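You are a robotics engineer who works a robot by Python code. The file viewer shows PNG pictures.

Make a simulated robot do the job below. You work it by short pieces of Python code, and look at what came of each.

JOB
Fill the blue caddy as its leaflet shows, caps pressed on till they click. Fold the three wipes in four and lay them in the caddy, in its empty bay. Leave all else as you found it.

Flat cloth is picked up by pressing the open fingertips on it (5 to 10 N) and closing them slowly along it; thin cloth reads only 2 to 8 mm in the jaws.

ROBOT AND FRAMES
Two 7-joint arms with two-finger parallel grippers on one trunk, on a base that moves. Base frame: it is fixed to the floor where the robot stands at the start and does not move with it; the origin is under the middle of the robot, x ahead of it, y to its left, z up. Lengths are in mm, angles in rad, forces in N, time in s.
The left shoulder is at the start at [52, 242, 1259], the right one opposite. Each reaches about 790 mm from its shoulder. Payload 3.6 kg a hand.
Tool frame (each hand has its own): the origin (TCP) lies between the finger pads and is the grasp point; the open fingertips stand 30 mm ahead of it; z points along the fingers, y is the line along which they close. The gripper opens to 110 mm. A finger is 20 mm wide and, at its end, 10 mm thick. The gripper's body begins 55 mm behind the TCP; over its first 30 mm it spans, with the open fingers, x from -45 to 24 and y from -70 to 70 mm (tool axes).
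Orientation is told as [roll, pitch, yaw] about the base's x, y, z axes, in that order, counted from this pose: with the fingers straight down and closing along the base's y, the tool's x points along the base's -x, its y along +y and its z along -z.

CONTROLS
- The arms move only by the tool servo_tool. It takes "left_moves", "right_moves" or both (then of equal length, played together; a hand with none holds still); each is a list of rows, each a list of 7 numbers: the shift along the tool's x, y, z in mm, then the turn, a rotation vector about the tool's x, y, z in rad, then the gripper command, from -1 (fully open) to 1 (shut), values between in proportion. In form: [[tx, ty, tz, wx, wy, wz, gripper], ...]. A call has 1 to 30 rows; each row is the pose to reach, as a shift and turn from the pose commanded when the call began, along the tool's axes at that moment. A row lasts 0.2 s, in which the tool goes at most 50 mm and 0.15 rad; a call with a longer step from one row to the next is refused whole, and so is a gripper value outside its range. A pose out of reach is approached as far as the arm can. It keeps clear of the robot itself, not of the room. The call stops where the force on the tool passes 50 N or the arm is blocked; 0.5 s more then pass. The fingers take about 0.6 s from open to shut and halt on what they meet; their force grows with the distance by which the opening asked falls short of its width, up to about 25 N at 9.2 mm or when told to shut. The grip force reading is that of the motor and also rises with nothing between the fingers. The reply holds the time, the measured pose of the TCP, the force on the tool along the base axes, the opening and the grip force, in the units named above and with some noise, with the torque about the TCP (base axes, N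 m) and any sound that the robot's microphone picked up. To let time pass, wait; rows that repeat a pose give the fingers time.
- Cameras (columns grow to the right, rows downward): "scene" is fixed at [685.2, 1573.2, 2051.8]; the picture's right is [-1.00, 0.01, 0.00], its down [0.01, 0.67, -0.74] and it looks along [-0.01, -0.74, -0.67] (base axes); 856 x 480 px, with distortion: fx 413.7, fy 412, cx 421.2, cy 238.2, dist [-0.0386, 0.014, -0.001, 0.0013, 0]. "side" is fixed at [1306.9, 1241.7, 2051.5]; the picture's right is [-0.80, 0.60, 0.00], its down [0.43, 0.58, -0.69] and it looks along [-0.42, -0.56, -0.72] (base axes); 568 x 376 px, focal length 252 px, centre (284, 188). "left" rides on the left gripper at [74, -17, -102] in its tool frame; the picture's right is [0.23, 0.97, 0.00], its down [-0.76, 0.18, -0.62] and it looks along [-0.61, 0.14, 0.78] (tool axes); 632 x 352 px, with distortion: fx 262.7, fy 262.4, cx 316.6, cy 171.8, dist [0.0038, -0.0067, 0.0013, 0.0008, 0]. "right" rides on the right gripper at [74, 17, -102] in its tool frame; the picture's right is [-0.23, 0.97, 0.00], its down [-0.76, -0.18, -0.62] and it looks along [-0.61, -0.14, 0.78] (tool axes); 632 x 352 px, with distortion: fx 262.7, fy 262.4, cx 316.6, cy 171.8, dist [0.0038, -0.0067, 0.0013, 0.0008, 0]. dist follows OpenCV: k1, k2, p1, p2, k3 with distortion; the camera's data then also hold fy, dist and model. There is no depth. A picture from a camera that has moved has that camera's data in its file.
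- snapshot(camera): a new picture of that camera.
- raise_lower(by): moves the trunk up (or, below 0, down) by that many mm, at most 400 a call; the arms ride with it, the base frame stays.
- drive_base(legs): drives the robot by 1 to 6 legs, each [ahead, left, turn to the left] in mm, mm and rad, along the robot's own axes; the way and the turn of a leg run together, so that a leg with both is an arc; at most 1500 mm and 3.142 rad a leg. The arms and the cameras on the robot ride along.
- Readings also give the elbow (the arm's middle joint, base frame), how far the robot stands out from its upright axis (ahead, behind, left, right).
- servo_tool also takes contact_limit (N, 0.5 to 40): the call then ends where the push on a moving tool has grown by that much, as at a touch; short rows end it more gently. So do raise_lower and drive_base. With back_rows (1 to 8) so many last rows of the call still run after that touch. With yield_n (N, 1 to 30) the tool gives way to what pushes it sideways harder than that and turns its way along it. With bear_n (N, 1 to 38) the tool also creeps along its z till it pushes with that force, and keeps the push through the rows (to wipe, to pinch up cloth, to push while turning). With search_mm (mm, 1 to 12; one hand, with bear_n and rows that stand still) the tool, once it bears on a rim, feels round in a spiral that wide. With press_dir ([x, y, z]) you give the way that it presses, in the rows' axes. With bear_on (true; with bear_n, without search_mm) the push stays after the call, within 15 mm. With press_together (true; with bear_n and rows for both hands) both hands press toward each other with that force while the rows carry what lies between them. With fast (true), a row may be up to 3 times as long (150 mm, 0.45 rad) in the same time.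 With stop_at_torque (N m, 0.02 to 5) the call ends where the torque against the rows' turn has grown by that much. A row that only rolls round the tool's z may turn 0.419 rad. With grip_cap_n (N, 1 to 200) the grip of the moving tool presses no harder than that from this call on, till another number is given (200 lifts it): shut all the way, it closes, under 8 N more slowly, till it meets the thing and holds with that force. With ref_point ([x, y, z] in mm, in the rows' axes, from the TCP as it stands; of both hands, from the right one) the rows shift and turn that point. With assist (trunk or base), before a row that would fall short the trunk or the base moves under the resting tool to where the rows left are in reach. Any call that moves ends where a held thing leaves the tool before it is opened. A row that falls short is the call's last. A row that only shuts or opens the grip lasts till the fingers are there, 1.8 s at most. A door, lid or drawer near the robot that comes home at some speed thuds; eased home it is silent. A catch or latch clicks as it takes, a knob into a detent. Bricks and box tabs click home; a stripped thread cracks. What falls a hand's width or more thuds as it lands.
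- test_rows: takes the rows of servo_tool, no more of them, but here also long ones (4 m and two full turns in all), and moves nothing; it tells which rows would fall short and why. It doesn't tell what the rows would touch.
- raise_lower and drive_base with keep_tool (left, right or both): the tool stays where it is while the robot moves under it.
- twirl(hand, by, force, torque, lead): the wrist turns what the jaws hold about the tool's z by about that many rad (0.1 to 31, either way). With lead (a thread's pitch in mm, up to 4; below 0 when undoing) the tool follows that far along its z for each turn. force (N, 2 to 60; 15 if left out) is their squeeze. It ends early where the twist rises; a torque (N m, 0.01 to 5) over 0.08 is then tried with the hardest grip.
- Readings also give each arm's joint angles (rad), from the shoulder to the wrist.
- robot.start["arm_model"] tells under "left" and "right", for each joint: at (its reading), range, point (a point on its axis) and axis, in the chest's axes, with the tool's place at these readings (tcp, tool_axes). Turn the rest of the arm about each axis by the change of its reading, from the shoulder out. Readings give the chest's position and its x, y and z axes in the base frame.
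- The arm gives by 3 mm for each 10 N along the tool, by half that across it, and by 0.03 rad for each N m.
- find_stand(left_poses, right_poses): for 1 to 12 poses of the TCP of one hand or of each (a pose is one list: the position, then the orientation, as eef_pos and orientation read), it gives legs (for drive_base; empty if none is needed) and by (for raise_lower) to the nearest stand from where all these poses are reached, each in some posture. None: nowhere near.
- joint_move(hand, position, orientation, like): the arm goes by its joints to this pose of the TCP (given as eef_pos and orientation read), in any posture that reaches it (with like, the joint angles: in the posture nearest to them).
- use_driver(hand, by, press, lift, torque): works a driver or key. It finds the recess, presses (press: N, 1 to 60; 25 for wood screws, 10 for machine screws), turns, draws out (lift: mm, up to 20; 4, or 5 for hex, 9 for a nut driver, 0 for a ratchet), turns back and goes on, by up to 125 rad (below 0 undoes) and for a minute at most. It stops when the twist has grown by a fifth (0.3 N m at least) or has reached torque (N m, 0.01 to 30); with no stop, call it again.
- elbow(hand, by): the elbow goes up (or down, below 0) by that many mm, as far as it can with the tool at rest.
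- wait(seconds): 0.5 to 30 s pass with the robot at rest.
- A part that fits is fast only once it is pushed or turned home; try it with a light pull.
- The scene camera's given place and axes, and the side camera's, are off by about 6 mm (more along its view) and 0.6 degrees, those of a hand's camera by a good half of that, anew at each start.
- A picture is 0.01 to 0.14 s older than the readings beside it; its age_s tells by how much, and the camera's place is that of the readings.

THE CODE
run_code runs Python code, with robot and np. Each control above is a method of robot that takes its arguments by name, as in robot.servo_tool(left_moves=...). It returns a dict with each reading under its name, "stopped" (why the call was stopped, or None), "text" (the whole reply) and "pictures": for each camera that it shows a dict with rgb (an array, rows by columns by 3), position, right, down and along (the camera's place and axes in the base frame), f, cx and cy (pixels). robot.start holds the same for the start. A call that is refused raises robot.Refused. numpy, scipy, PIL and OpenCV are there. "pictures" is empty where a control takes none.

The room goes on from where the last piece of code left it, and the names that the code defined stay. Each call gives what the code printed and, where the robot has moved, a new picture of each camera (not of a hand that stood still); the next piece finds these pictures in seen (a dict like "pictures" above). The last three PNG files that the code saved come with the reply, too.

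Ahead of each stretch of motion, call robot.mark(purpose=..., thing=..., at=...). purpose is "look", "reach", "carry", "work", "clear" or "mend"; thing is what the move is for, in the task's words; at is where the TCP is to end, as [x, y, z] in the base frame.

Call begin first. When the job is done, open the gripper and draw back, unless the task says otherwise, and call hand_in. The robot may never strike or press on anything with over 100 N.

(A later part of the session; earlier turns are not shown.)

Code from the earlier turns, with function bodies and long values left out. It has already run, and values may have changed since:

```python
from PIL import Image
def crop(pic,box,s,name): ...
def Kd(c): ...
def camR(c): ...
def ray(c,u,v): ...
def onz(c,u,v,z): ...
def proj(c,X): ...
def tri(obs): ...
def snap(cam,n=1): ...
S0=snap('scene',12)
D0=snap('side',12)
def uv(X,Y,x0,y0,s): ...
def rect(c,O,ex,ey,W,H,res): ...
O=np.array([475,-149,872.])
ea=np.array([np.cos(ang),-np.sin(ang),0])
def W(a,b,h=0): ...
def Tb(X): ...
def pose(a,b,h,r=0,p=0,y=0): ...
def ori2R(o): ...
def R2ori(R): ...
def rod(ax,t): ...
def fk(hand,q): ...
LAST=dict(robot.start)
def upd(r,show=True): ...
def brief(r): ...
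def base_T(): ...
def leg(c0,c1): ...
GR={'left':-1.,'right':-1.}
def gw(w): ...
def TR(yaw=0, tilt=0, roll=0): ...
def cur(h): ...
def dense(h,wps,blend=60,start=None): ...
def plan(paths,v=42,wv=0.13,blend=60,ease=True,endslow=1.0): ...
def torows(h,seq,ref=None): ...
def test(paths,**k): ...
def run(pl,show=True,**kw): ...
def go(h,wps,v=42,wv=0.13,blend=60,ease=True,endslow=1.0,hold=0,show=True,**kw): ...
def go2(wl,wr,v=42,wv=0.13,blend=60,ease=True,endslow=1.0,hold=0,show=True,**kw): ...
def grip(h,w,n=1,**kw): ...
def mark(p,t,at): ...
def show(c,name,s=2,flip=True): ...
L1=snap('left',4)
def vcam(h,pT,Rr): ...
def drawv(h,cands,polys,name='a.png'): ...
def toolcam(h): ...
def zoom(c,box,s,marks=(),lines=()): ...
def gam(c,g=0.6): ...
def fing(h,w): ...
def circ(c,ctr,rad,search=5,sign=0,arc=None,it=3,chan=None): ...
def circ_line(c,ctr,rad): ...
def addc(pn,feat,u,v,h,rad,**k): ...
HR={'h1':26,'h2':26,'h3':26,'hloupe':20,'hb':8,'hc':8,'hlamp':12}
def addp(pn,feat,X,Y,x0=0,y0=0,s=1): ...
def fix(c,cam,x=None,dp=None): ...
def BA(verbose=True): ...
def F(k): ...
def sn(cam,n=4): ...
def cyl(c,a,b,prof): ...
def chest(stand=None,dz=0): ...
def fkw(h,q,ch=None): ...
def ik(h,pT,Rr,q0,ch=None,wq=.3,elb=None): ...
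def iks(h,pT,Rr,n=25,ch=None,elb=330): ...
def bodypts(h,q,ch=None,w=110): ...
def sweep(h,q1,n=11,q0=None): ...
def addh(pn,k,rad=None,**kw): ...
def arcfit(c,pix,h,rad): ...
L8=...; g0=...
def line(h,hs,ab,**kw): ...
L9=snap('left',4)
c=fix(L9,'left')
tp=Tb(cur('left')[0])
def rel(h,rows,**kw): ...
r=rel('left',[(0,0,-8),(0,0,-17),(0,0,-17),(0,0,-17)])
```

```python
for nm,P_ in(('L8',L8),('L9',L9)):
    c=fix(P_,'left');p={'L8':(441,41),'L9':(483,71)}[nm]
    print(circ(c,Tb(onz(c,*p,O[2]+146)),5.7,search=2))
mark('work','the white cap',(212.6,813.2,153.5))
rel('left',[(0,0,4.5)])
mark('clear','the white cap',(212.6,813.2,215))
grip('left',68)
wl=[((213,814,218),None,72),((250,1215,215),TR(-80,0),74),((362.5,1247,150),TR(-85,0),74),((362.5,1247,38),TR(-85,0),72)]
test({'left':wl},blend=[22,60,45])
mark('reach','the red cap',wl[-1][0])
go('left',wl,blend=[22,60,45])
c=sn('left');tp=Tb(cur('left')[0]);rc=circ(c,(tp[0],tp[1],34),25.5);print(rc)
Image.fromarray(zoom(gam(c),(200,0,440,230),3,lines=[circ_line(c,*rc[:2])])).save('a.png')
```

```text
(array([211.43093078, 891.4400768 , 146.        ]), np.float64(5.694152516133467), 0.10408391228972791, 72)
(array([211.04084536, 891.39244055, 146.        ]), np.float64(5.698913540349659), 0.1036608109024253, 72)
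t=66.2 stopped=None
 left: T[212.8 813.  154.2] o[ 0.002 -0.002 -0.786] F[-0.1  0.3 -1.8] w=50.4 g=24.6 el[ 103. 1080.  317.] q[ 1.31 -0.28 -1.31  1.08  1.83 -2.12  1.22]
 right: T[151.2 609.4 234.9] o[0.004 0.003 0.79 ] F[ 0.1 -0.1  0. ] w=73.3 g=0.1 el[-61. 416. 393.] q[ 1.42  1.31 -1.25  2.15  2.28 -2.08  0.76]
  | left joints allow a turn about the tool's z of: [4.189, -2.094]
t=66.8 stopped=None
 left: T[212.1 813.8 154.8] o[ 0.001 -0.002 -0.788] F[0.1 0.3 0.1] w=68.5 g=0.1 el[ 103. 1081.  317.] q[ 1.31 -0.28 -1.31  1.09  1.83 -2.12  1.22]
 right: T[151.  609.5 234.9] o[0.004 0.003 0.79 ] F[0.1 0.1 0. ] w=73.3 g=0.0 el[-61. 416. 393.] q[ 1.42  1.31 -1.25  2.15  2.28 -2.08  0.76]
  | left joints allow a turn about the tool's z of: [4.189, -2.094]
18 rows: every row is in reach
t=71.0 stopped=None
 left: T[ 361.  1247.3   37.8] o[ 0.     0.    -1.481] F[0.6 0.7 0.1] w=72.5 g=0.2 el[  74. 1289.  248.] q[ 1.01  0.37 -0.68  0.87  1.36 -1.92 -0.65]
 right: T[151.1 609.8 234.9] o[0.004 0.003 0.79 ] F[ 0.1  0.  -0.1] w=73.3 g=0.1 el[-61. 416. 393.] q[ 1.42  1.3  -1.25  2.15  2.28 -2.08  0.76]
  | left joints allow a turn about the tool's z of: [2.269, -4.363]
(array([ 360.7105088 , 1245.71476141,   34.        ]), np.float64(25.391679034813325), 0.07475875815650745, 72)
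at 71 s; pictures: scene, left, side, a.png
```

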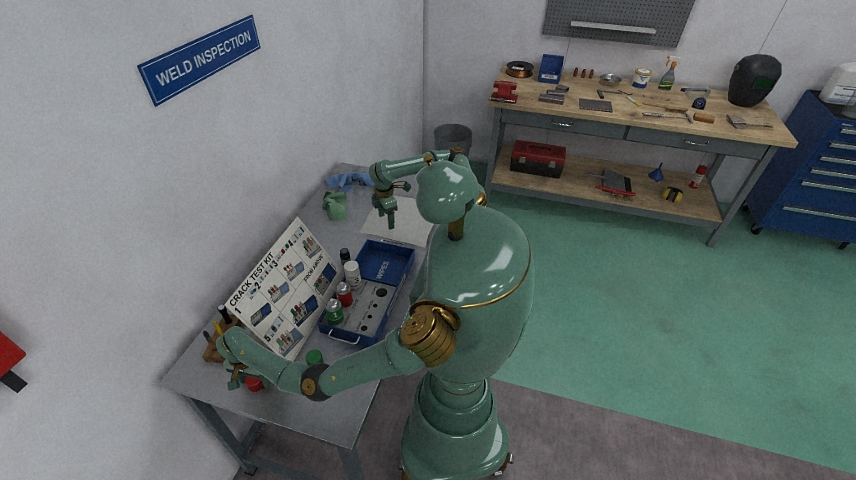

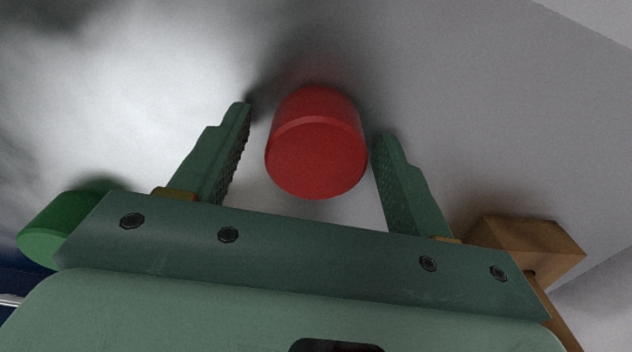

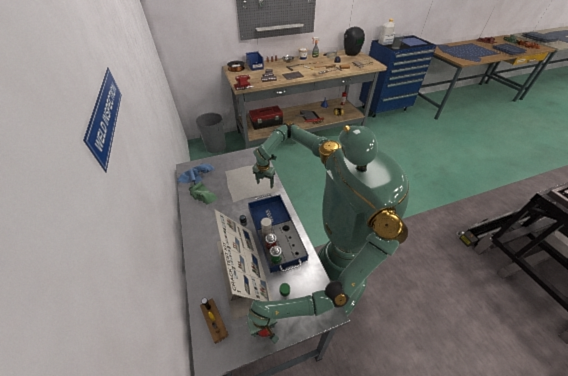

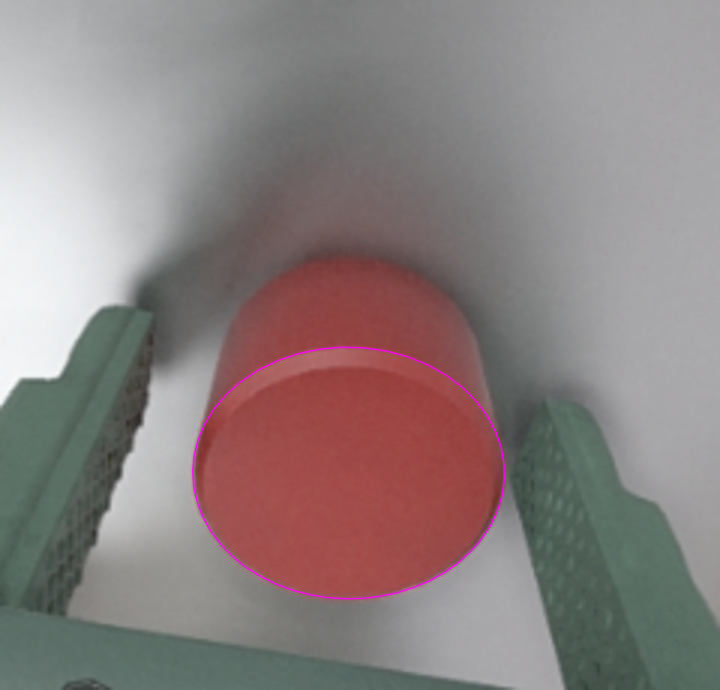

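```python
r=grip('left',0)
if 42<r['left_grip_width']<55:
    g0=Tb(cur('left')[0])
    wl=[((355,1248,150),None),((235,1195,220),None),((211.5,892.6,222),None),((211.5,892.6,196),None)]
    mark('carry','the red cap',wl[-1][0])
    go('left',wl,blend=[60,70,20])
    c=sn('left',6);tp=Tb(cur('left')[0]);hb=tp[2]-g0[2]+1
    Image.fromarray(zoom(gam(c),(200,0,440,230),4,lines=cyl(c,211.3,891.4,[(45,27.4),(120,25.7)])+cyl(c,tp[0],tp[1],[(hb,25.5),(hb+33,25.5)]))).save('a.png')
```

```text
t=72.0 stopped=None
 left: T[ 361.2 1247.    37.8] o[ 0.     0.    -1.481] F[0.5 0.9 1.6] w=45.4 g=23.8 el[  74. 1289.  249.] q[ 1.01  0.37 -0.69  0.87  1.36 -1.92 -0.65]
 right: T[151.  609.7 234.9] o[0.004 0.003 0.79 ] F[0.1 0.  0. ] w=73.3 g=0.1 el[-61. 416. 393.] q[ 1.42  1.3  -1.25  2.15  2.28 -2.08  0.76]
  | left joints allow a turn about the tool's z of: [2.269, -4.363]
t=75.4 stopped=None
 left: T[212.2 892.7 196.4] o[-1.000e-03  0.000e+00 -1.481e+00] F[-0.   0.4 -0.5] w=45.4 g=23.7 el[ 123. 1160.  318.] q[ 1.33 -0.02 -1.24  1.44  2.06 -2.35  0.74]
 right: T[151.1 609.9 235. ] o[0.004 0.003 0.79 ] F[ 0.1 -0.3  0. ] w=73.3 g=0.1 el[-61. 416. 393.] q[ 1.42  1.3  -1.25  2.15  2.28 -2.08  0.76]
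  | left joints allow a turn about the tool's z of: [4.014, -3.142]
at 75 s; pictures: scene, left, side, a.png
```

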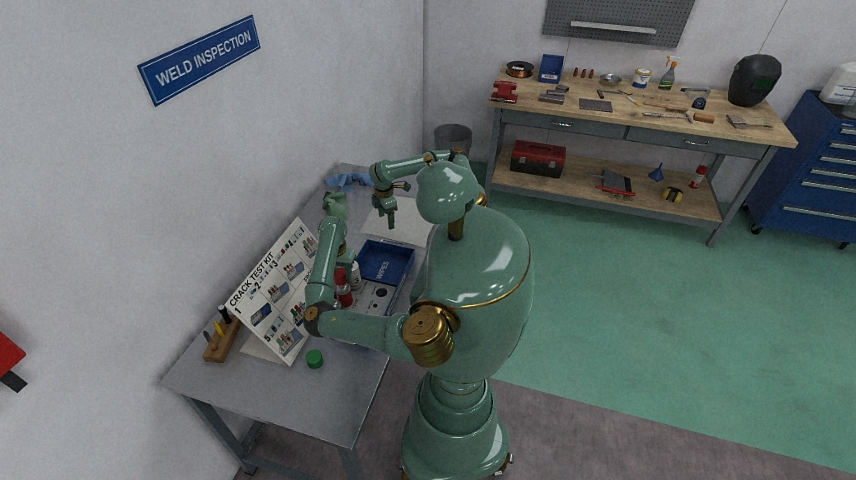

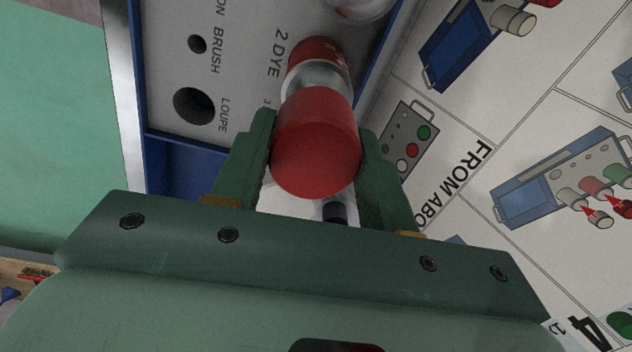

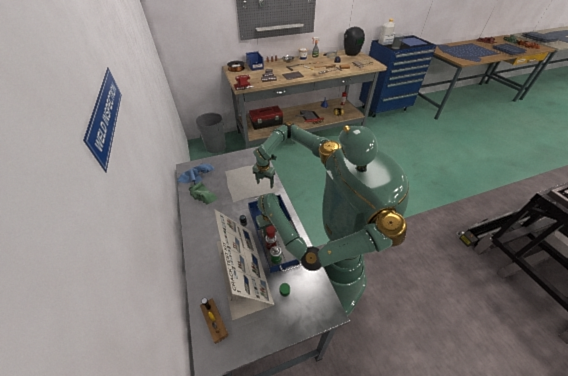

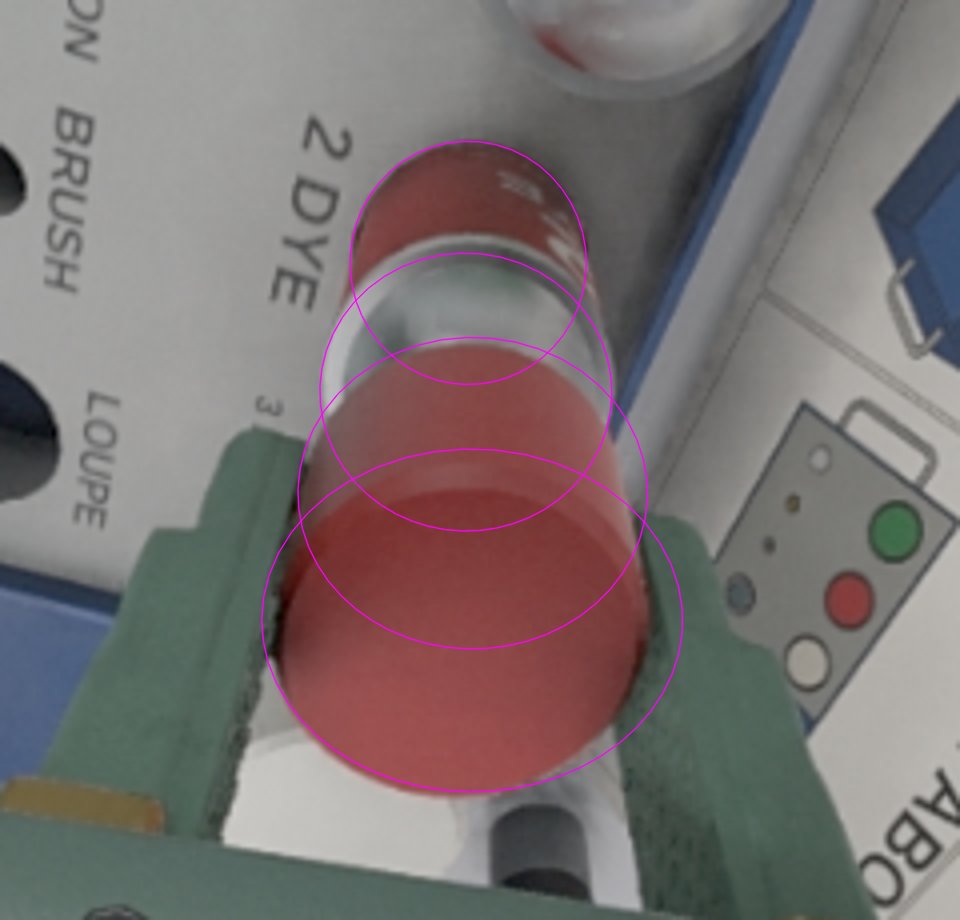

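```python
mark('work','the red cap',(212.3,893.1,153))
r=line('left',[190,180,170]+list(np.arange(164,141,-2.)),(212.3,893.1),R=TR(-85,0),contact_limit=32)
Image.fromarray(zoom(gam(snap('left',3)),(200,0,440,230),3)).save('a.png')
if 'snap' in r['text'] and not r['stopped']:
    r=rel('left',[(0,0,-8),(0,0,-17),(0,0,-17),(0,0,-17)])
    Image.fromarray(zoom(gam(snap('left',3)),(200,0,440,230),3)).save('b.png')
```

```text
t=79.4 stopped=None
 left: T[212.3 893.7 152.8] o[ 0.005 -0.003 -1.484] F[ 1.8  4.1 25. ] w=50.4 g=25.5 el[ 110. 1158.  284.] q[ 1.21 -0.03 -1.22  1.42  1.89 -2.3   0.65]
 right: T[149.6 610.4 235.2] o[0.002 0.003 0.79 ] F[-0.  -0.3 -0.1] w=73.3 g=0.0 el[-61. 416. 393.] q[ 1.42  1.3  -1.25  2.15  2.28 -2.08  0.76]
  | left joints allow a turn about the tool's z of: [3.84, -2.443]
  | heard: snap
t=80.2 stopped=None
 left: T[211.7 893.9 158.1] o[ 0.005 -0.002 -1.484] F[ 0.1 -0.1 -2.1] w=50.2 g=24.6 el[ 113. 1160.  289.] q[ 1.23 -0.02 -1.23  1.44  1.92 -2.31  0.67]
 right: T[150.9 609.5 235.3] o[0.004 0.003 0.79 ] F[0.  0.  0.2] w=73.3 g=0.0 el[-61. 416. 393.] q[ 1.42  1.31 -1.25  2.15  2.28 -2.08  0.76]
  | left joints allow a turn about the tool's z of: [3.84, -3.142]
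at 80 s; pictures: scene, left, side, a.png, b.png
```

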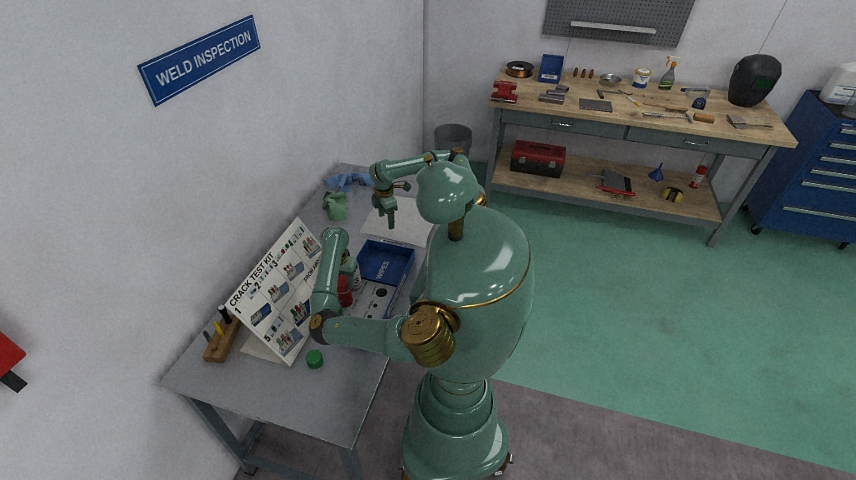

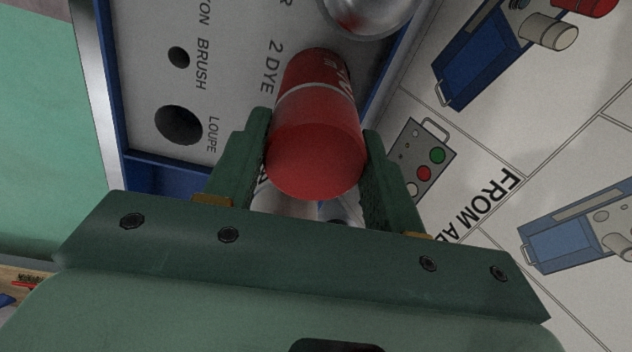

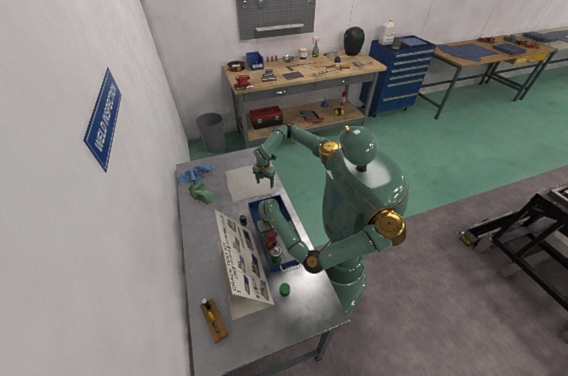

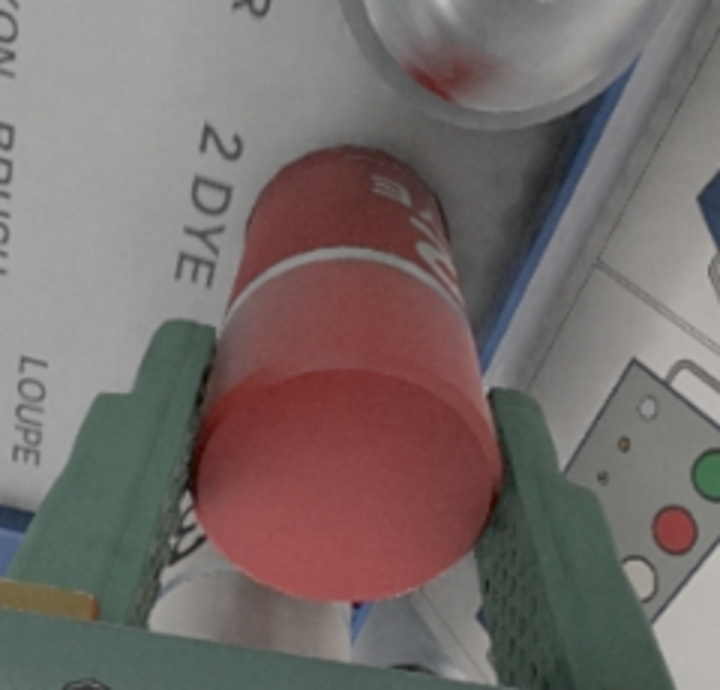

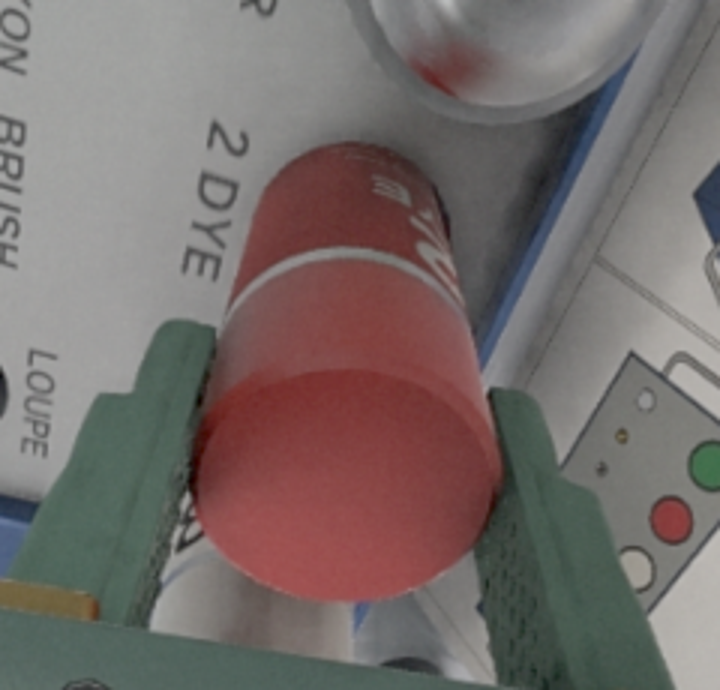

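```python
mark('work','the red cap',(212,893.7,153.5))
rel('left',[(0,0,4.5)])
mark('clear','the red cap',(212,893.7,215))
grip('left',68)
wl=[((212,894,215),None,72),((221.3,1119.6,215),TR(-85,0),72),((221.3,1119.6,38),TR(-85,0),70)]
mark('reach','the green cap',wl[-1][0])
go('left',wl,blend=[22,60])
c=sn('left');tp=Tb(cur('left')[0]);rc=circ(c,(tp[0],tp[1],34),25.5);print(rc)
if np.linalg.norm(rc[0][:2]-tp[:2])<3:
    r=grip('left',0)
    if 42<r['left_grip_width']<55:
        g0=Tb(cur('left')[0])
        wl=[((221,1119,215),None),((213,970.5,220),None),((213,970.5,196),None)]
        mark('carry','the green cap',wl[-1][0])
        go('left',wl,blend=[60,20])
        c=sn('left',6);tp=Tb(cur('left')[0]);hb=tp[2]-g0[2]+1
        Image.fromarray(zoom(gam(c),(200,0,440,230),4,lines=cyl(c,213,970,[(45,27.4),(120,25.7)])+cyl(c,tp[0],tp[1],[(hb,25.5),(hb+33,25.5)]))).save('a.png')
```

```text
t=80.9 stopped=None
 left: T[211.9 893.2 153.5] o[ 0.002  0.    -1.485] F[ 0.4  0.4 -2.2] w=50.2 g=24.8 el[ 111. 1159.  286.] q[ 1.22 -0.03 -1.23  1.43  1.91 -2.3   0.66]
 right: T[151.1 609.6 235.1] o[0.004 0.003 0.79 ] F[0.1 0.  0.2] w=73.3 g=0.1 el[-61. 416. 393.] q[ 1.42  1.31 -1.25  2.15  2.28 -2.08  0.76]
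  | left joints allow a turn about the tool's z of: [3.84, -3.142]
t=81.5 stopped=None
 left: T[211.9 893.3 154.3] o[ 0.002  0.    -1.485] F[ 0.5  0.5 -0.3] w=68.2 g=0.1 el[ 111. 1159.  286.] q[ 1.22 -0.02 -1.23  1.43  1.91 -2.3   0.66]
 right: T[151.  609.6 235. ] o[0.004 0.003 0.79 ] F[0.1 0.  0.1] w=73.3 g=0.2 el[-61. 416. 393.] q[ 1.42  1.31 -1.25  2.15  2.28 -2.08  0.76]
  | left joints allow a turn about the tool's z of: [3.84, -3.142]
t=84.5 stopped=None
 left: T[ 220.8 1119.8   37.6] o[ 0.002  0.002 -1.485] F[0.2 0.4 0. ] w=69.3 g=0.0 el[  15. 1321.  197.] q[ 0.75  0.49 -0.9   1.7   1.57 -2.17  0.12]
 right: T[151.  609.7 235. ] o[0.004 0.003 0.79 ] F[ 0.1 -0.4  0.2] w=73.3 g=0.1 el[-61. 416. 394.] q[ 1.42  1.3  -1.25  2.15  2.28 -2.08  0.76]
  | left joints allow a turn about the tool's z of: [3.142, -2.793]
(array([ 220.45303041, 1120.40941   ,   34.        ]), np.float64(25.31318873947126), 0.12020739787432078, 70)
t=85.7 stopped=None
 left: T[ 220.6 1119.2   38.1] o[ 0.002  0.002 -1.485] F[0.4 0.3 0.2] w=45.4 g=23.5 el[  15. 1321.  197.] q[ 0.76  0.49 -0.9   1.7   1.57 -2.18  0.13]
 right: T[151.1 609.7 235. ] o[0.004 0.003 0.79 ] F[ 0.1 -0.3 -0.1] w=73.3 g=0.1 el[-61. 416. 394.] q[ 1.42  1.3  -1.25  2.15  2.28 -2.08  0.76]
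  | left joints allow a turn about the tool's z of: [3.142, -2.793]
t=88.2 stopped=None
 left: T[213.7 970.4 196.1] o[ 0.002  0.    -1.485] F[0.6 0.5 0. ] w=45.4 g=23.3 el[ 119. 1234.  309.] q[ 1.3   0.21 -1.2   1.67  2.14 -2.4   0.75]
 right: T[151.1 609.8 235.1] o[0.004 0.003 0.79 ] F[-0.1 -0.   0. ] w=73.3 g=0.0 el[-61. 416. 393.] q[ 1.42  1.31 -1.25  2.15  2.28 -2.08  0.76]
  | left joints allow a turn about the tool's z of: [4.014, -3.316]
at 88 s; pictures: scene, left, side, a.png
```

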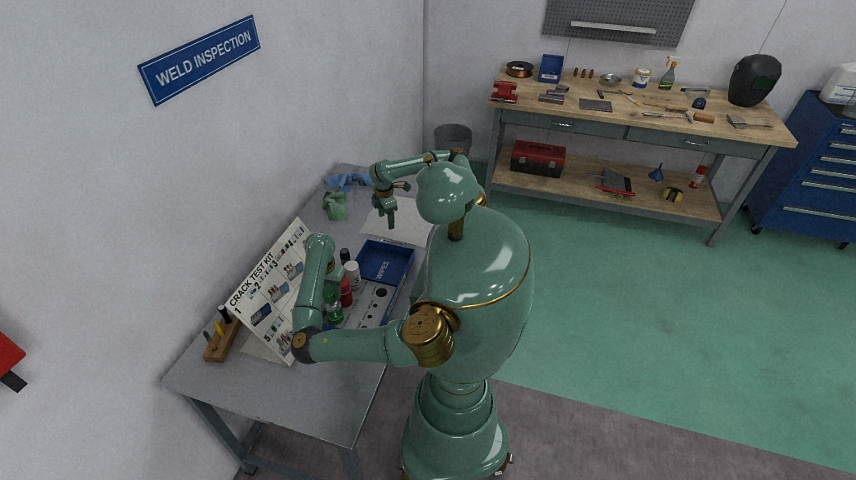

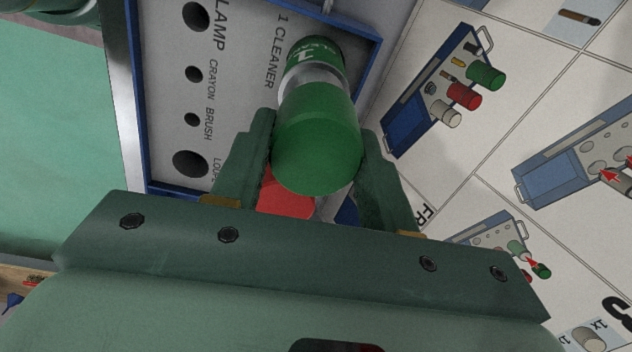

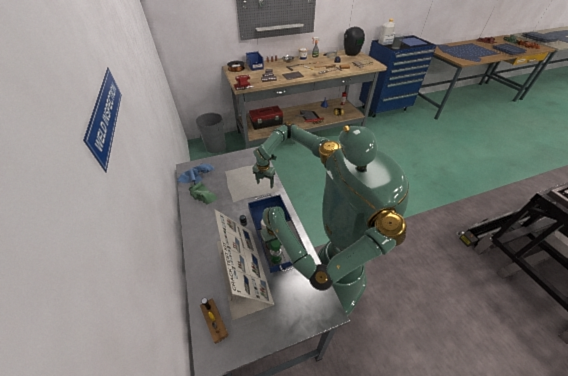

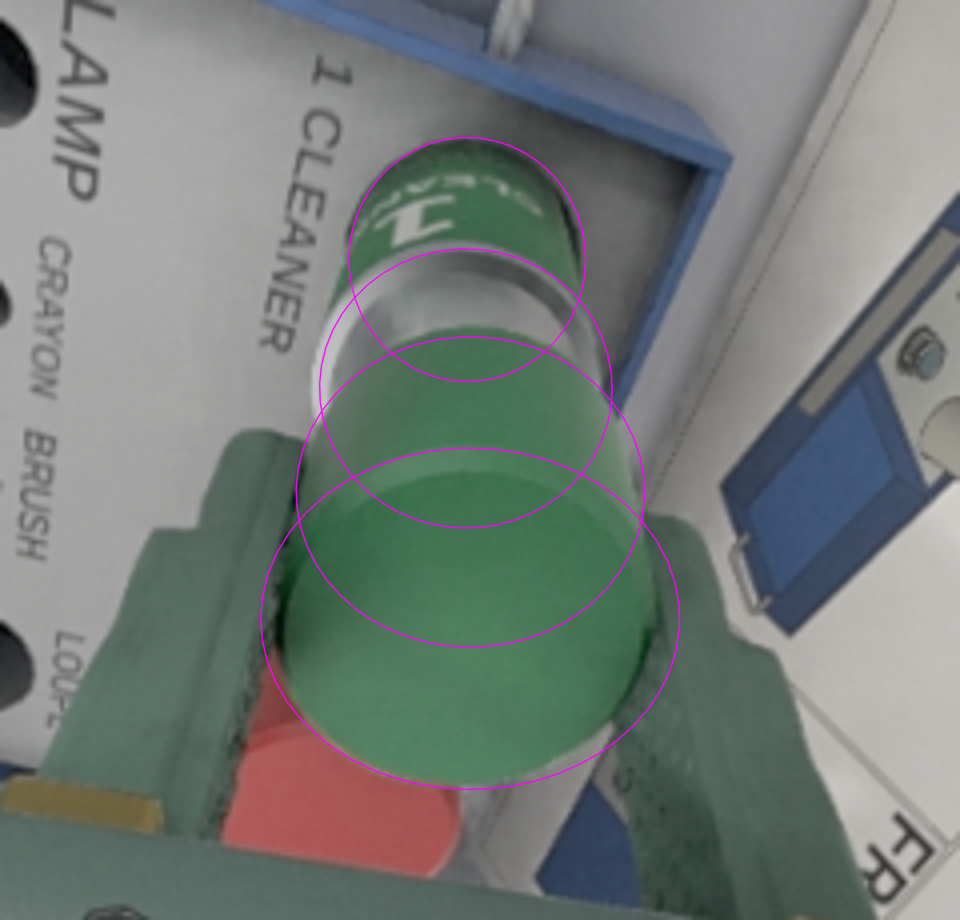

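```python
L10=snap('left',6)
c=fix(L10,'left')
for k in('hloupe','hb','hc','hlamp'): print(k,circ(c,F(k),HR[k],sign=1))
mark('work','the green cap',(212.1,969.5,153))
r=line('left',[190,180,170]+list(np.arange(164,141,-2.)),(212.1,969.5),R=TR(-85,0),contact_limit=32)
if 'snap' in r['text'] and not r['stopped']:
    r=rel('left',[(0,0,-8),(0,0,-17),(0,0,-17),(0,0,-17)])
Image.fromarray(zoom(gam(snap('left',3)),(200,0,440,230),3)).save('b.png')
```

```text
hloupe (array([104.39940558, 814.94241333,  45.04549008]), np.float64(20.908426671465072), 0.1062094112291696, 72)
hb (array([104.43132941, 877.59557032,  44.94284102]), np.float64(8.121417768403317), 0.10999906239046098, 72)
hc (array([104.60090658, 927.39541758,  44.89433094]), np.float64(8.095849075784434), 0.09953230859709006, 72)
hlamp (array([104.65439694, 977.13840432,  44.88812979]), np.float64(11.084399647760472), 0.09371570778244642, 60)
t=91.9 stopped=None
 left: T[212.1 969.5 153.5] o[ 0.005 -0.003 -1.484] F[ 1.7  1.4 26.8] w=50.4 g=24.9 el[ 105. 1230.  273.] q[ 1.17  0.2  -1.17  1.65  1.97 -2.37  0.67]
 right: T[149.6 609.7 235.1] o[0.002 0.002 0.79 ] F[ 0.  -0.1  0.1] w=73.3 g=0.1 el[-61. 416. 393.] q[ 1.42  1.3  -1.25  2.15  2.28 -2.08  0.76]
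  | left joints allow a turn about the tool's z of: [3.84, -2.618]
  | heard: snap
t=92.8 stopped=None
 left: T[211.7 969.7 157.9] o[ 0.003 -0.002 -1.486] F[ 1.  -0.4 -2.1] w=50.2 g=25.1 el[ 106. 1231.  278.] q[ 1.19  0.21 -1.18  1.66  2.   -2.36  0.68]
 right: T[151.1 609.2 235. ] o[0.004 0.003 0.79 ] F[-0.2  0.   0. ] w=73.3 g=0.1 el[-61. 416. 393.] q[ 1.42  1.31 -1.25  2.15  2.28 -2.08  0.76]
  | left joints allow a turn about the tool's z of: [3.84, -3.142]
at 93 s; pictures: scene, left, side, b.png
```

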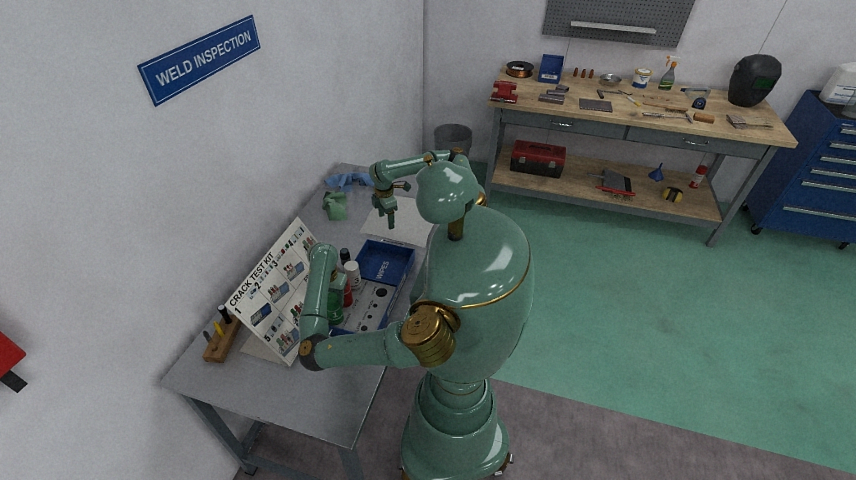

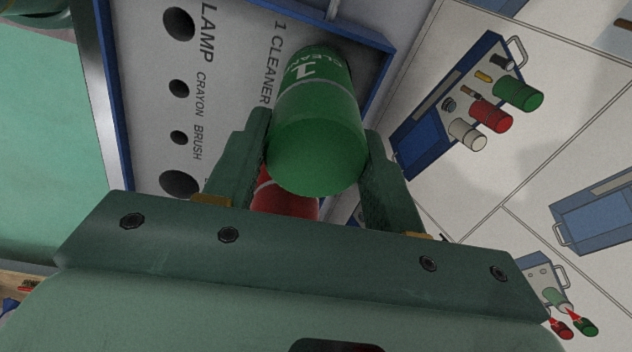

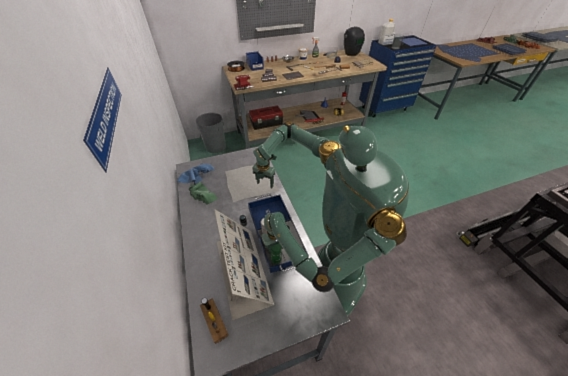

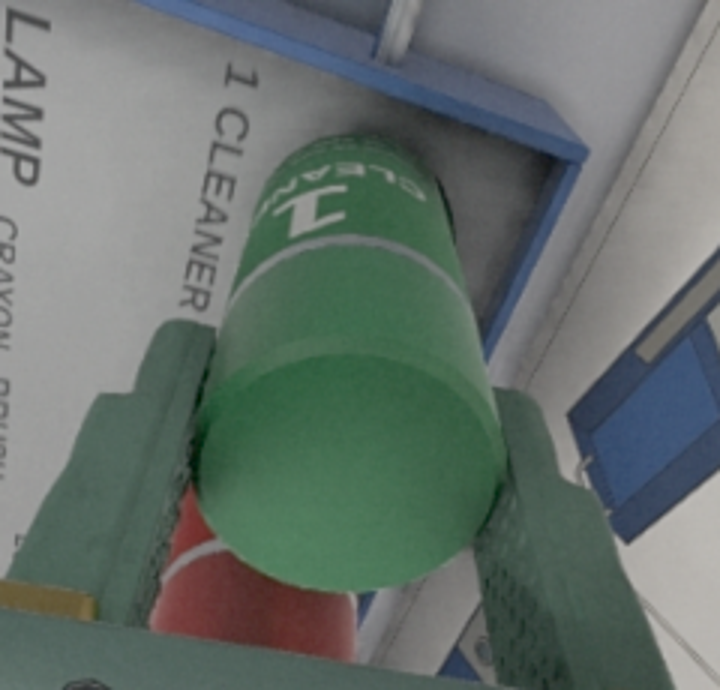

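```python
mark('work','the green cap',(212,969.6,153.5))
rel('left',[(0,0,4.0)])
mark('clear','the green cap',(190,1060,265))
grip('left',68)
go('left',[((212,970,225),None,64),((190,1060,265),TR(-45,0),56)],blend=30)
d0=fix(D0,'side');s0=fix(S0,'scene');l1=fix(L1,'left')
print('cart',Tb(onz(d0,458,236,0)),Tb(onz(d0,540,310,0)),Tb(onz(d0,500,232,500)),Tb(onz(d0,568,200,800)))
X,e=tri([(s0,25,353),(l1,519,222)]);print('ext',Tb(X),e)
X,e=tri([(s0,18,385),(l1,525,137)]);print('ext2',Tb(X),e)
print('far front foot',Tb(onz(s0,443,297,0)),'near front foot',Tb(onz(d0,318,360,0)),'near back foot',Tb(onz(l1,264,90,0)),Tb(onz(s0,247,473,0)))
Image.fromarray(np.hstack([zoom(gam(S0),(0,300,400,480),3)])).save('a.png')
Image.fromarray(zoom(gam(L1),(200,0,632,352),3)).save('b.png')
```

```text
t=93.5 stopped=None
 left: T[212.4 969.9 154.6] o[ 0.002  0.    -1.485] F[ 0.7 -0.4 -2.4] w=50.2 g=25.0 el[ 105. 1231.  276.] q[ 1.18  0.2  -1.18  1.65  1.98 -2.36  0.68]
 right: T[151.2 609.4 234.9] o[0.004 0.003 0.79 ] F[-0.2 -0.1 -0.1] w=73.3 g=0.1 el[-61. 416. 393.] q[ 1.42  1.31 -1.25  2.15  2.28 -2.08  0.76]
  | left joints allow a turn about the tool's z of: [3.84, -3.142]
t=94.1 stopped=None
 left: T[212.5 970.  154.9] o[-0.007 -0.002 -1.484] F[0.  0.6 0.2] w=68.2 g=0.0 el[ 106. 1231.  276.] q[ 1.18  0.2  -1.18  1.65  1.99 -2.36  0.67]
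 right: T[151.  609.4 234.8] o[0.004 0.003 0.79 ] F[-0.1 -0.  -0.1] w=73.3 g=0.1 el[-61. 416. 393.] q[ 1.42  1.31 -1.25  2.15  2.28 -2.08  0.76]
  | left joints allow a turn about the tool's z of: [3.84, -3.142]
t=96.4 stopped=None
 left: T[ 188.9 1059.8  265.1] o[ 0.005  0.    -0.786] F[ 0.   0.6 -0.1] w=57.1 g=0.0 el[ 106. 1330.  394.] q[ 1.57  0.54 -1.32  1.94  2.37 -2.24  1.4 ]
 right: T[150.9 609.4 234.8] o[0.004 0.003 0.79 ] F[ 0.2  0.2 -0.1] w=73.3 g=0.0 el[-61. 415. 394.] q[ 1.42  1.3  -1.25  2.15  2.27 -2.08  0.76]
  | left joints allow a turn about the tool's z of: [4.712, -2.618]
cart [-1612.07105977   871.26961106  -849.        ] [-1677.49627611  1601.2498943   -849.        ] [-1437.03712856  1119.29607944  -349.        ] [-1719.68703341  1174.02395447   -49.        ]
ext [ 290.52325717 1517.94718821  455.43615804] [202.5562620072723, 202.55626200727235]
ext2 [ 251.73883774 1511.14427853  477.16695469] [198.16574660775112, 198.16574660775112]
far front foot [  36.28996556   47.99104168 -849.        ] near front foot [  54.95273275 1318.41448043 -849.        ] near back foot [ 642.94560989 1302.23451785 -849.        ] [ 631.41654962 1317.96111934 -849.        ]
at 96 s; pictures: scene, left, side, a.png, b.png
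```

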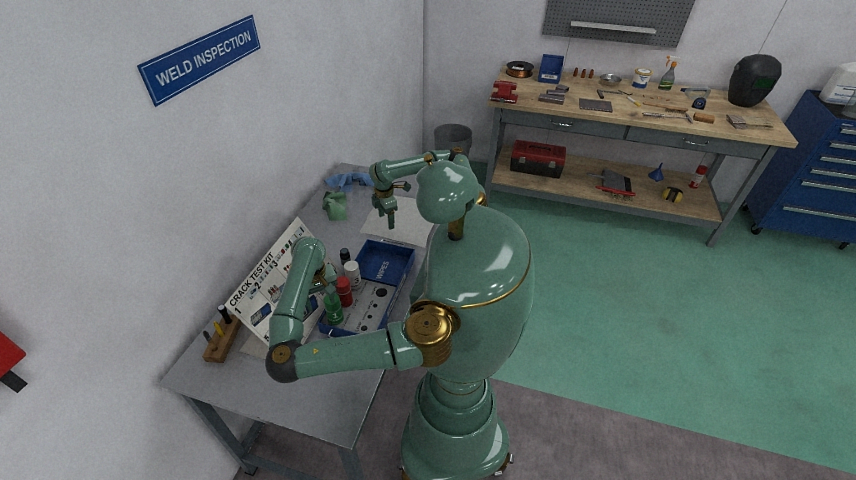

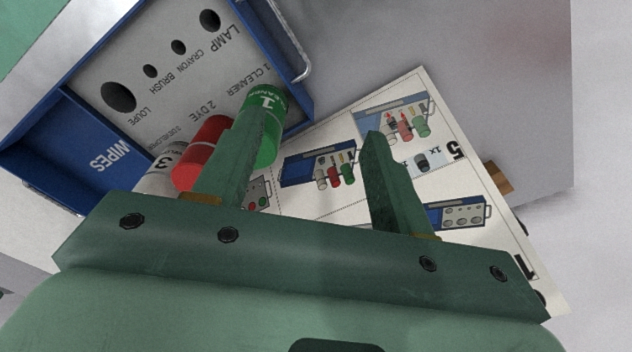

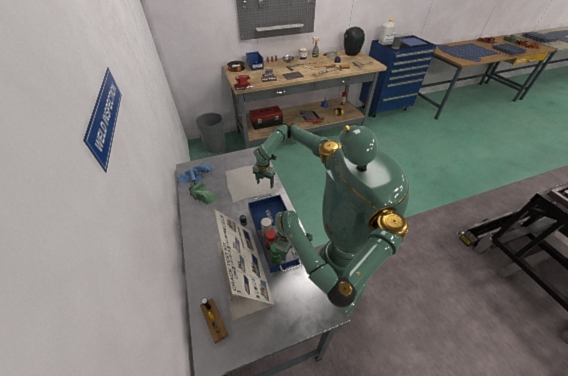

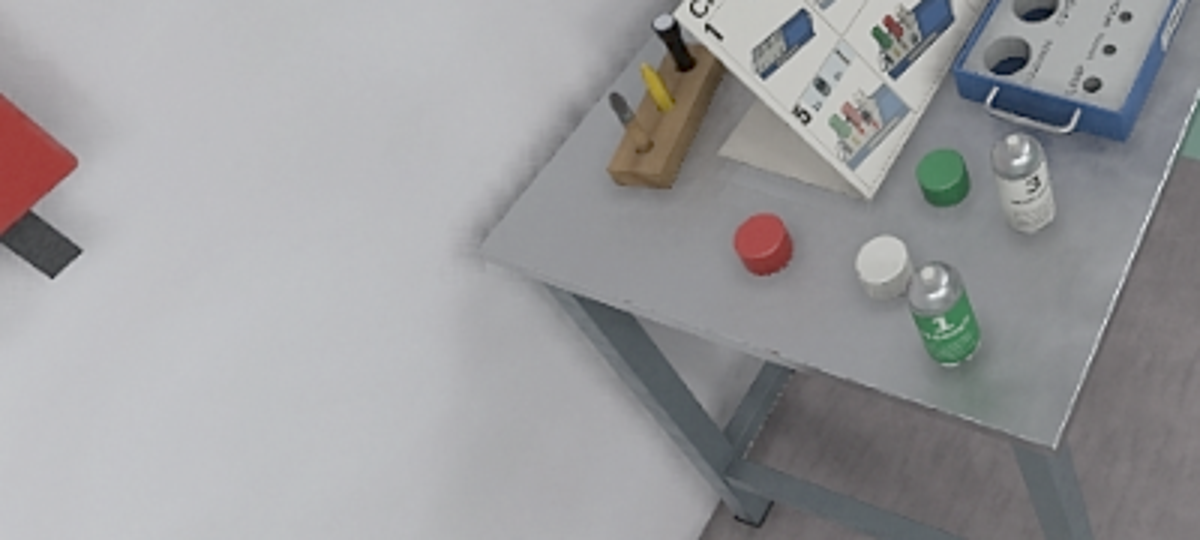

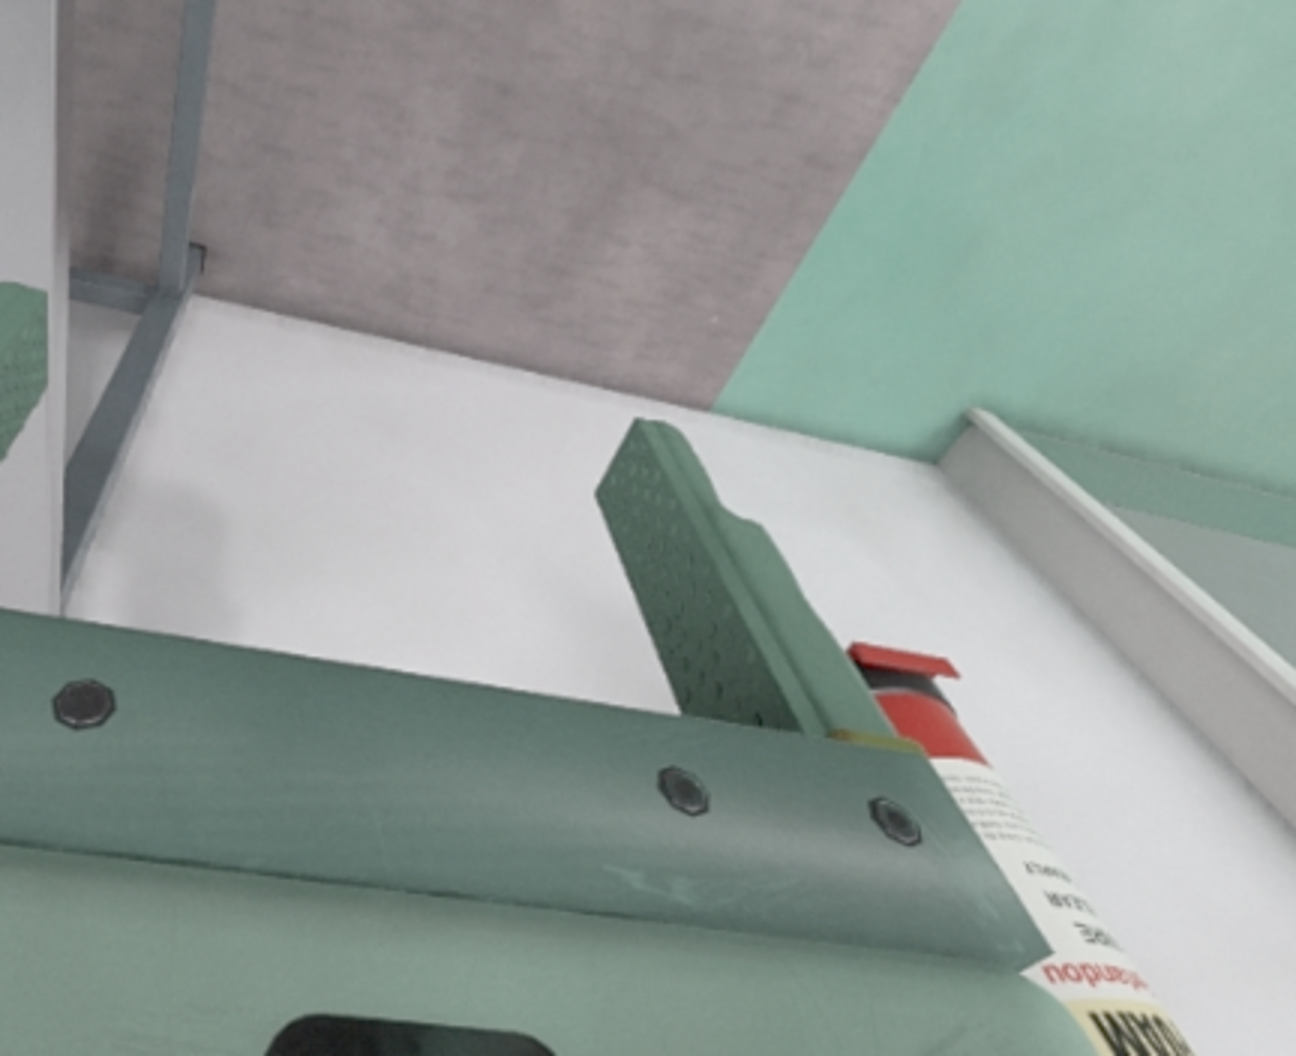

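```python
def ona(c,u,v,a):
    o,r=ray(c,u,v);t=(a-Tb(o)[0])/(r@ea);return Tb(o+t*r)
print('box',ona(s0,25,353,640),ona(s0,25,353,580),ona(s0,22,388,640),'ext',ona(l1,500,218,570),ona(l1,560,340,570))
def simlegs(c0,legs,n=12):
    out=[np.array(c0,float)]
    for L in legs:
        for i in range(n):
            c=out[-1];th=c[2]+L[2]/n/2
            out.append(c+np.array([np.cos(th)*L[0]-np.sin(th)*L[1],np.sin(th)*L[0]+np.cos(th)*L[1],L[2]])/n)
    return out
def rd(p,r): return np.hypot(max(r[0]-p[0],0,p[0]-r[1]),max(r[2]-p[1],0,p[1]-r[3]))
def clear(c):
    R=np.array([[np.cos(c[2]),-np.sin(c[2])],[np.sin(c[2]),np.cos(c[2])]])
    wh=[190*np.array([np.cos(t),np.sin(t)]) for t in np.radians([60,180,300])]
    pts_=[c[:2]+R@(wh[i]+(wh[(i+1)%3]-wh[i])*t) for i in range(3) for t in np.linspace(0,1,8)]
    base=min(rd(p,r) for p in pts_ for r in([22,640,1268,1318],[22,640,5,55]))-100
    base=min(base,min(rd(c[:2],r) for r in([22,640,1268,1318],[22,640,5,55]))-215)
    return round(base),round(rd(c[:2],[-2,655,-12,1338])-155)
def rel2T(c,X):
    b0=base_T();d=Tb(X)[:2]-b0[:2];t=c[2]-b0[2];return c[:2]+np.array([[np.cos(t),-np.sin(t)],[np.sin(t),np.cos(t)]])@d
cs=[base_T(),np.array([-272,1370,np.radians(-45)]),np.array([-15,1590,np.radians(-117)])]
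legs=[leg(cs[i],cs[i+1]) for i in range(2)];print(legs)
for c in simlegs(cs[0],legs,6): print(c[:2].round(),round(np.degrees(c[2])),clear(c),rel2T(c,LAST['left_eef_pos']).round(),rel2T(c,LAST['left_elbow']).round(),rel2T(c,LAST['right_eef_pos']).round())
ch=chest(cs[-1])
for pT,Rr in [((568,1083,105),TR(-100,0)),((568,1083,200),TR(-100,0)),((542,1192,105),TR(-100,0)),((105,877,115),TR(-100,0)),((105,877,190),TR(-100,0)),((105,977,115),TR(-100,0))]:
    q,e=ik('left',pT,Rr,np.array(LAST['left_joint angles']),ch,elb=330);print(pT,q.round(2),round(e,1),Tb(fkw('left',q,ch)[2][3]).round())
```

```text
box [ 640.         1500.2082401   430.17642302] [ 580.         1513.21368834  478.75643366] [ 640.         1549.94862259  367.09774368] ext [ 570.         2090.90477919 -177.90877917] [ 570.         2026.70523579  144.84522563]
[[-206.0732888202216, 378.658082698719, -0.7928589116848924], [-189.29963227200525, 308.12911578677966, -1.2566370614359172]]
[-226.  953.] 0 (115, 69) [ 189. 1060.] [ 106. 1330.] [151. 609.]
[-257. 1018.] -7 (92, 100) [ 169. 1069.] [ 122. 1347.] [ 72. 628.]
[-278. 1086.] -15 (73, 121) [ 150. 1081.] [ 141. 1363.] [ -4. 656.]
[-291. 1157.] -22 (63, 134) [ 133. 1095.] [ 161. 1376.] [-76. 695.]
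[-294. 1229.] -30 (52, 137) [ 118. 1112.] [ 183. 1387.] [-142.  742.]
[-288. 1300.] -37 (45, 131) [ 106. 1130.] [ 206. 1394.] [-201.  798.]
[-272. 1370.] -45 (50, 117) [  96. 1150.] [ 230. 1398.] [-252.  861.]
[-252. 1427.] -57 (46, 110) [  62. 1135.] [ 244. 1350.] [-338.  925.]
[-221. 1479.] -69 (42, 105) [  26. 1128.] [ 249. 1300.] [-409. 1005.]
[-179. 1522.] -81 (38, 101) [ -11. 1128.] [ 243. 1250.] [-462. 1098.]
[-129. 1557.] -93 (35, 98) [ -47. 1136.] [ 227. 1202.] [-495. 1201.]
[ -74. 1580.] -105 (27, 97) [ -81. 1151.] [ 201. 1159.] [-505. 1308.]
[ -15. 1591.] -117 (13, 98) [-111. 1173.] [ 167. 1122.] [-493. 1414.]
(568, 1083, 105) [ 2.42  1.96 -2.27  1.11  1.88 -1.77  0.11] 0.0 [ 465. 1351.  330.]
(568, 1083, 200) [ 2.53  1.96 -1.99  1.2   1.97 -2.3   0.38] 0.0 [ 463. 1346.  330.]
(542, 1192, 105) [ 2.04  2.29 -1.98  1.62  1.87 -1.78  0.24] 0.0 [ 474. 1471.  330.]
(105, 877, 115) [ 1.29  0.71 -1.14  0.84  1.82 -1.83  0.95] 0.0 [ 229. 1137.  330.]
(105, 877, 190) [ 1.26  0.68 -0.74  0.93  1.78 -2.26  1.16] 0.0 [ 224. 1136.  330.]
(105, 977, 115) [ 1.16  1.01 -1.19  1.52  1.89 -1.82  1.34] 0.0 [ 320. 1170.  330.]
at 96 s; pictures: none, as the robot has not moved
```

```python
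cs=[base_T(),np.array([-275,1372,np.radians(-44)]),np.array([-22,1603,np.radians(-112)])]
legs=[leg(cs[i],cs[i+1]) for i in range(2)]
print([clear(c) for c in simlegs(cs[0],legs,6)])
e_=rel2T(cs[-1],LAST['left_eef_pos'])
mark('reach','the lamp',(e_[0],e_[1],265))
r=upd(robot.drive_base(legs=legs));print(base_T())
```

```text
[(115, 69), (92, 100), (74, 122), (64, 135), (55, 138), (50, 133), (56, 120), (54, 114), (53, 110), (52, 107), (52, 106), (47, 108), (36, 111)]
t=102.4 stopped=None
 left: T[ -82.3 1167.1  264.6] o[ 0.005  0.    -2.741] F[ 0.2 -0.4 -0.1] w=57.1 g=0.0 el[ 199. 1144.  393.] q[ 1.57  0.54 -1.32  1.93  2.37 -2.24  1.4 ]
 right: T[-485.5 1371.2  234.7] o[ 0.004  0.003 -1.165] F[-0.3 -0.1  0.1] w=73.3 g=0.0 el[-585. 1640.  394.] q[ 1.42  1.3  -1.25  2.15  2.27 -2.08  0.76]
  | cut short: leg 2
[ -29.52249189 1592.34295065   -1.94653925]
at 102 s; pictures: scene, right, left, side
```

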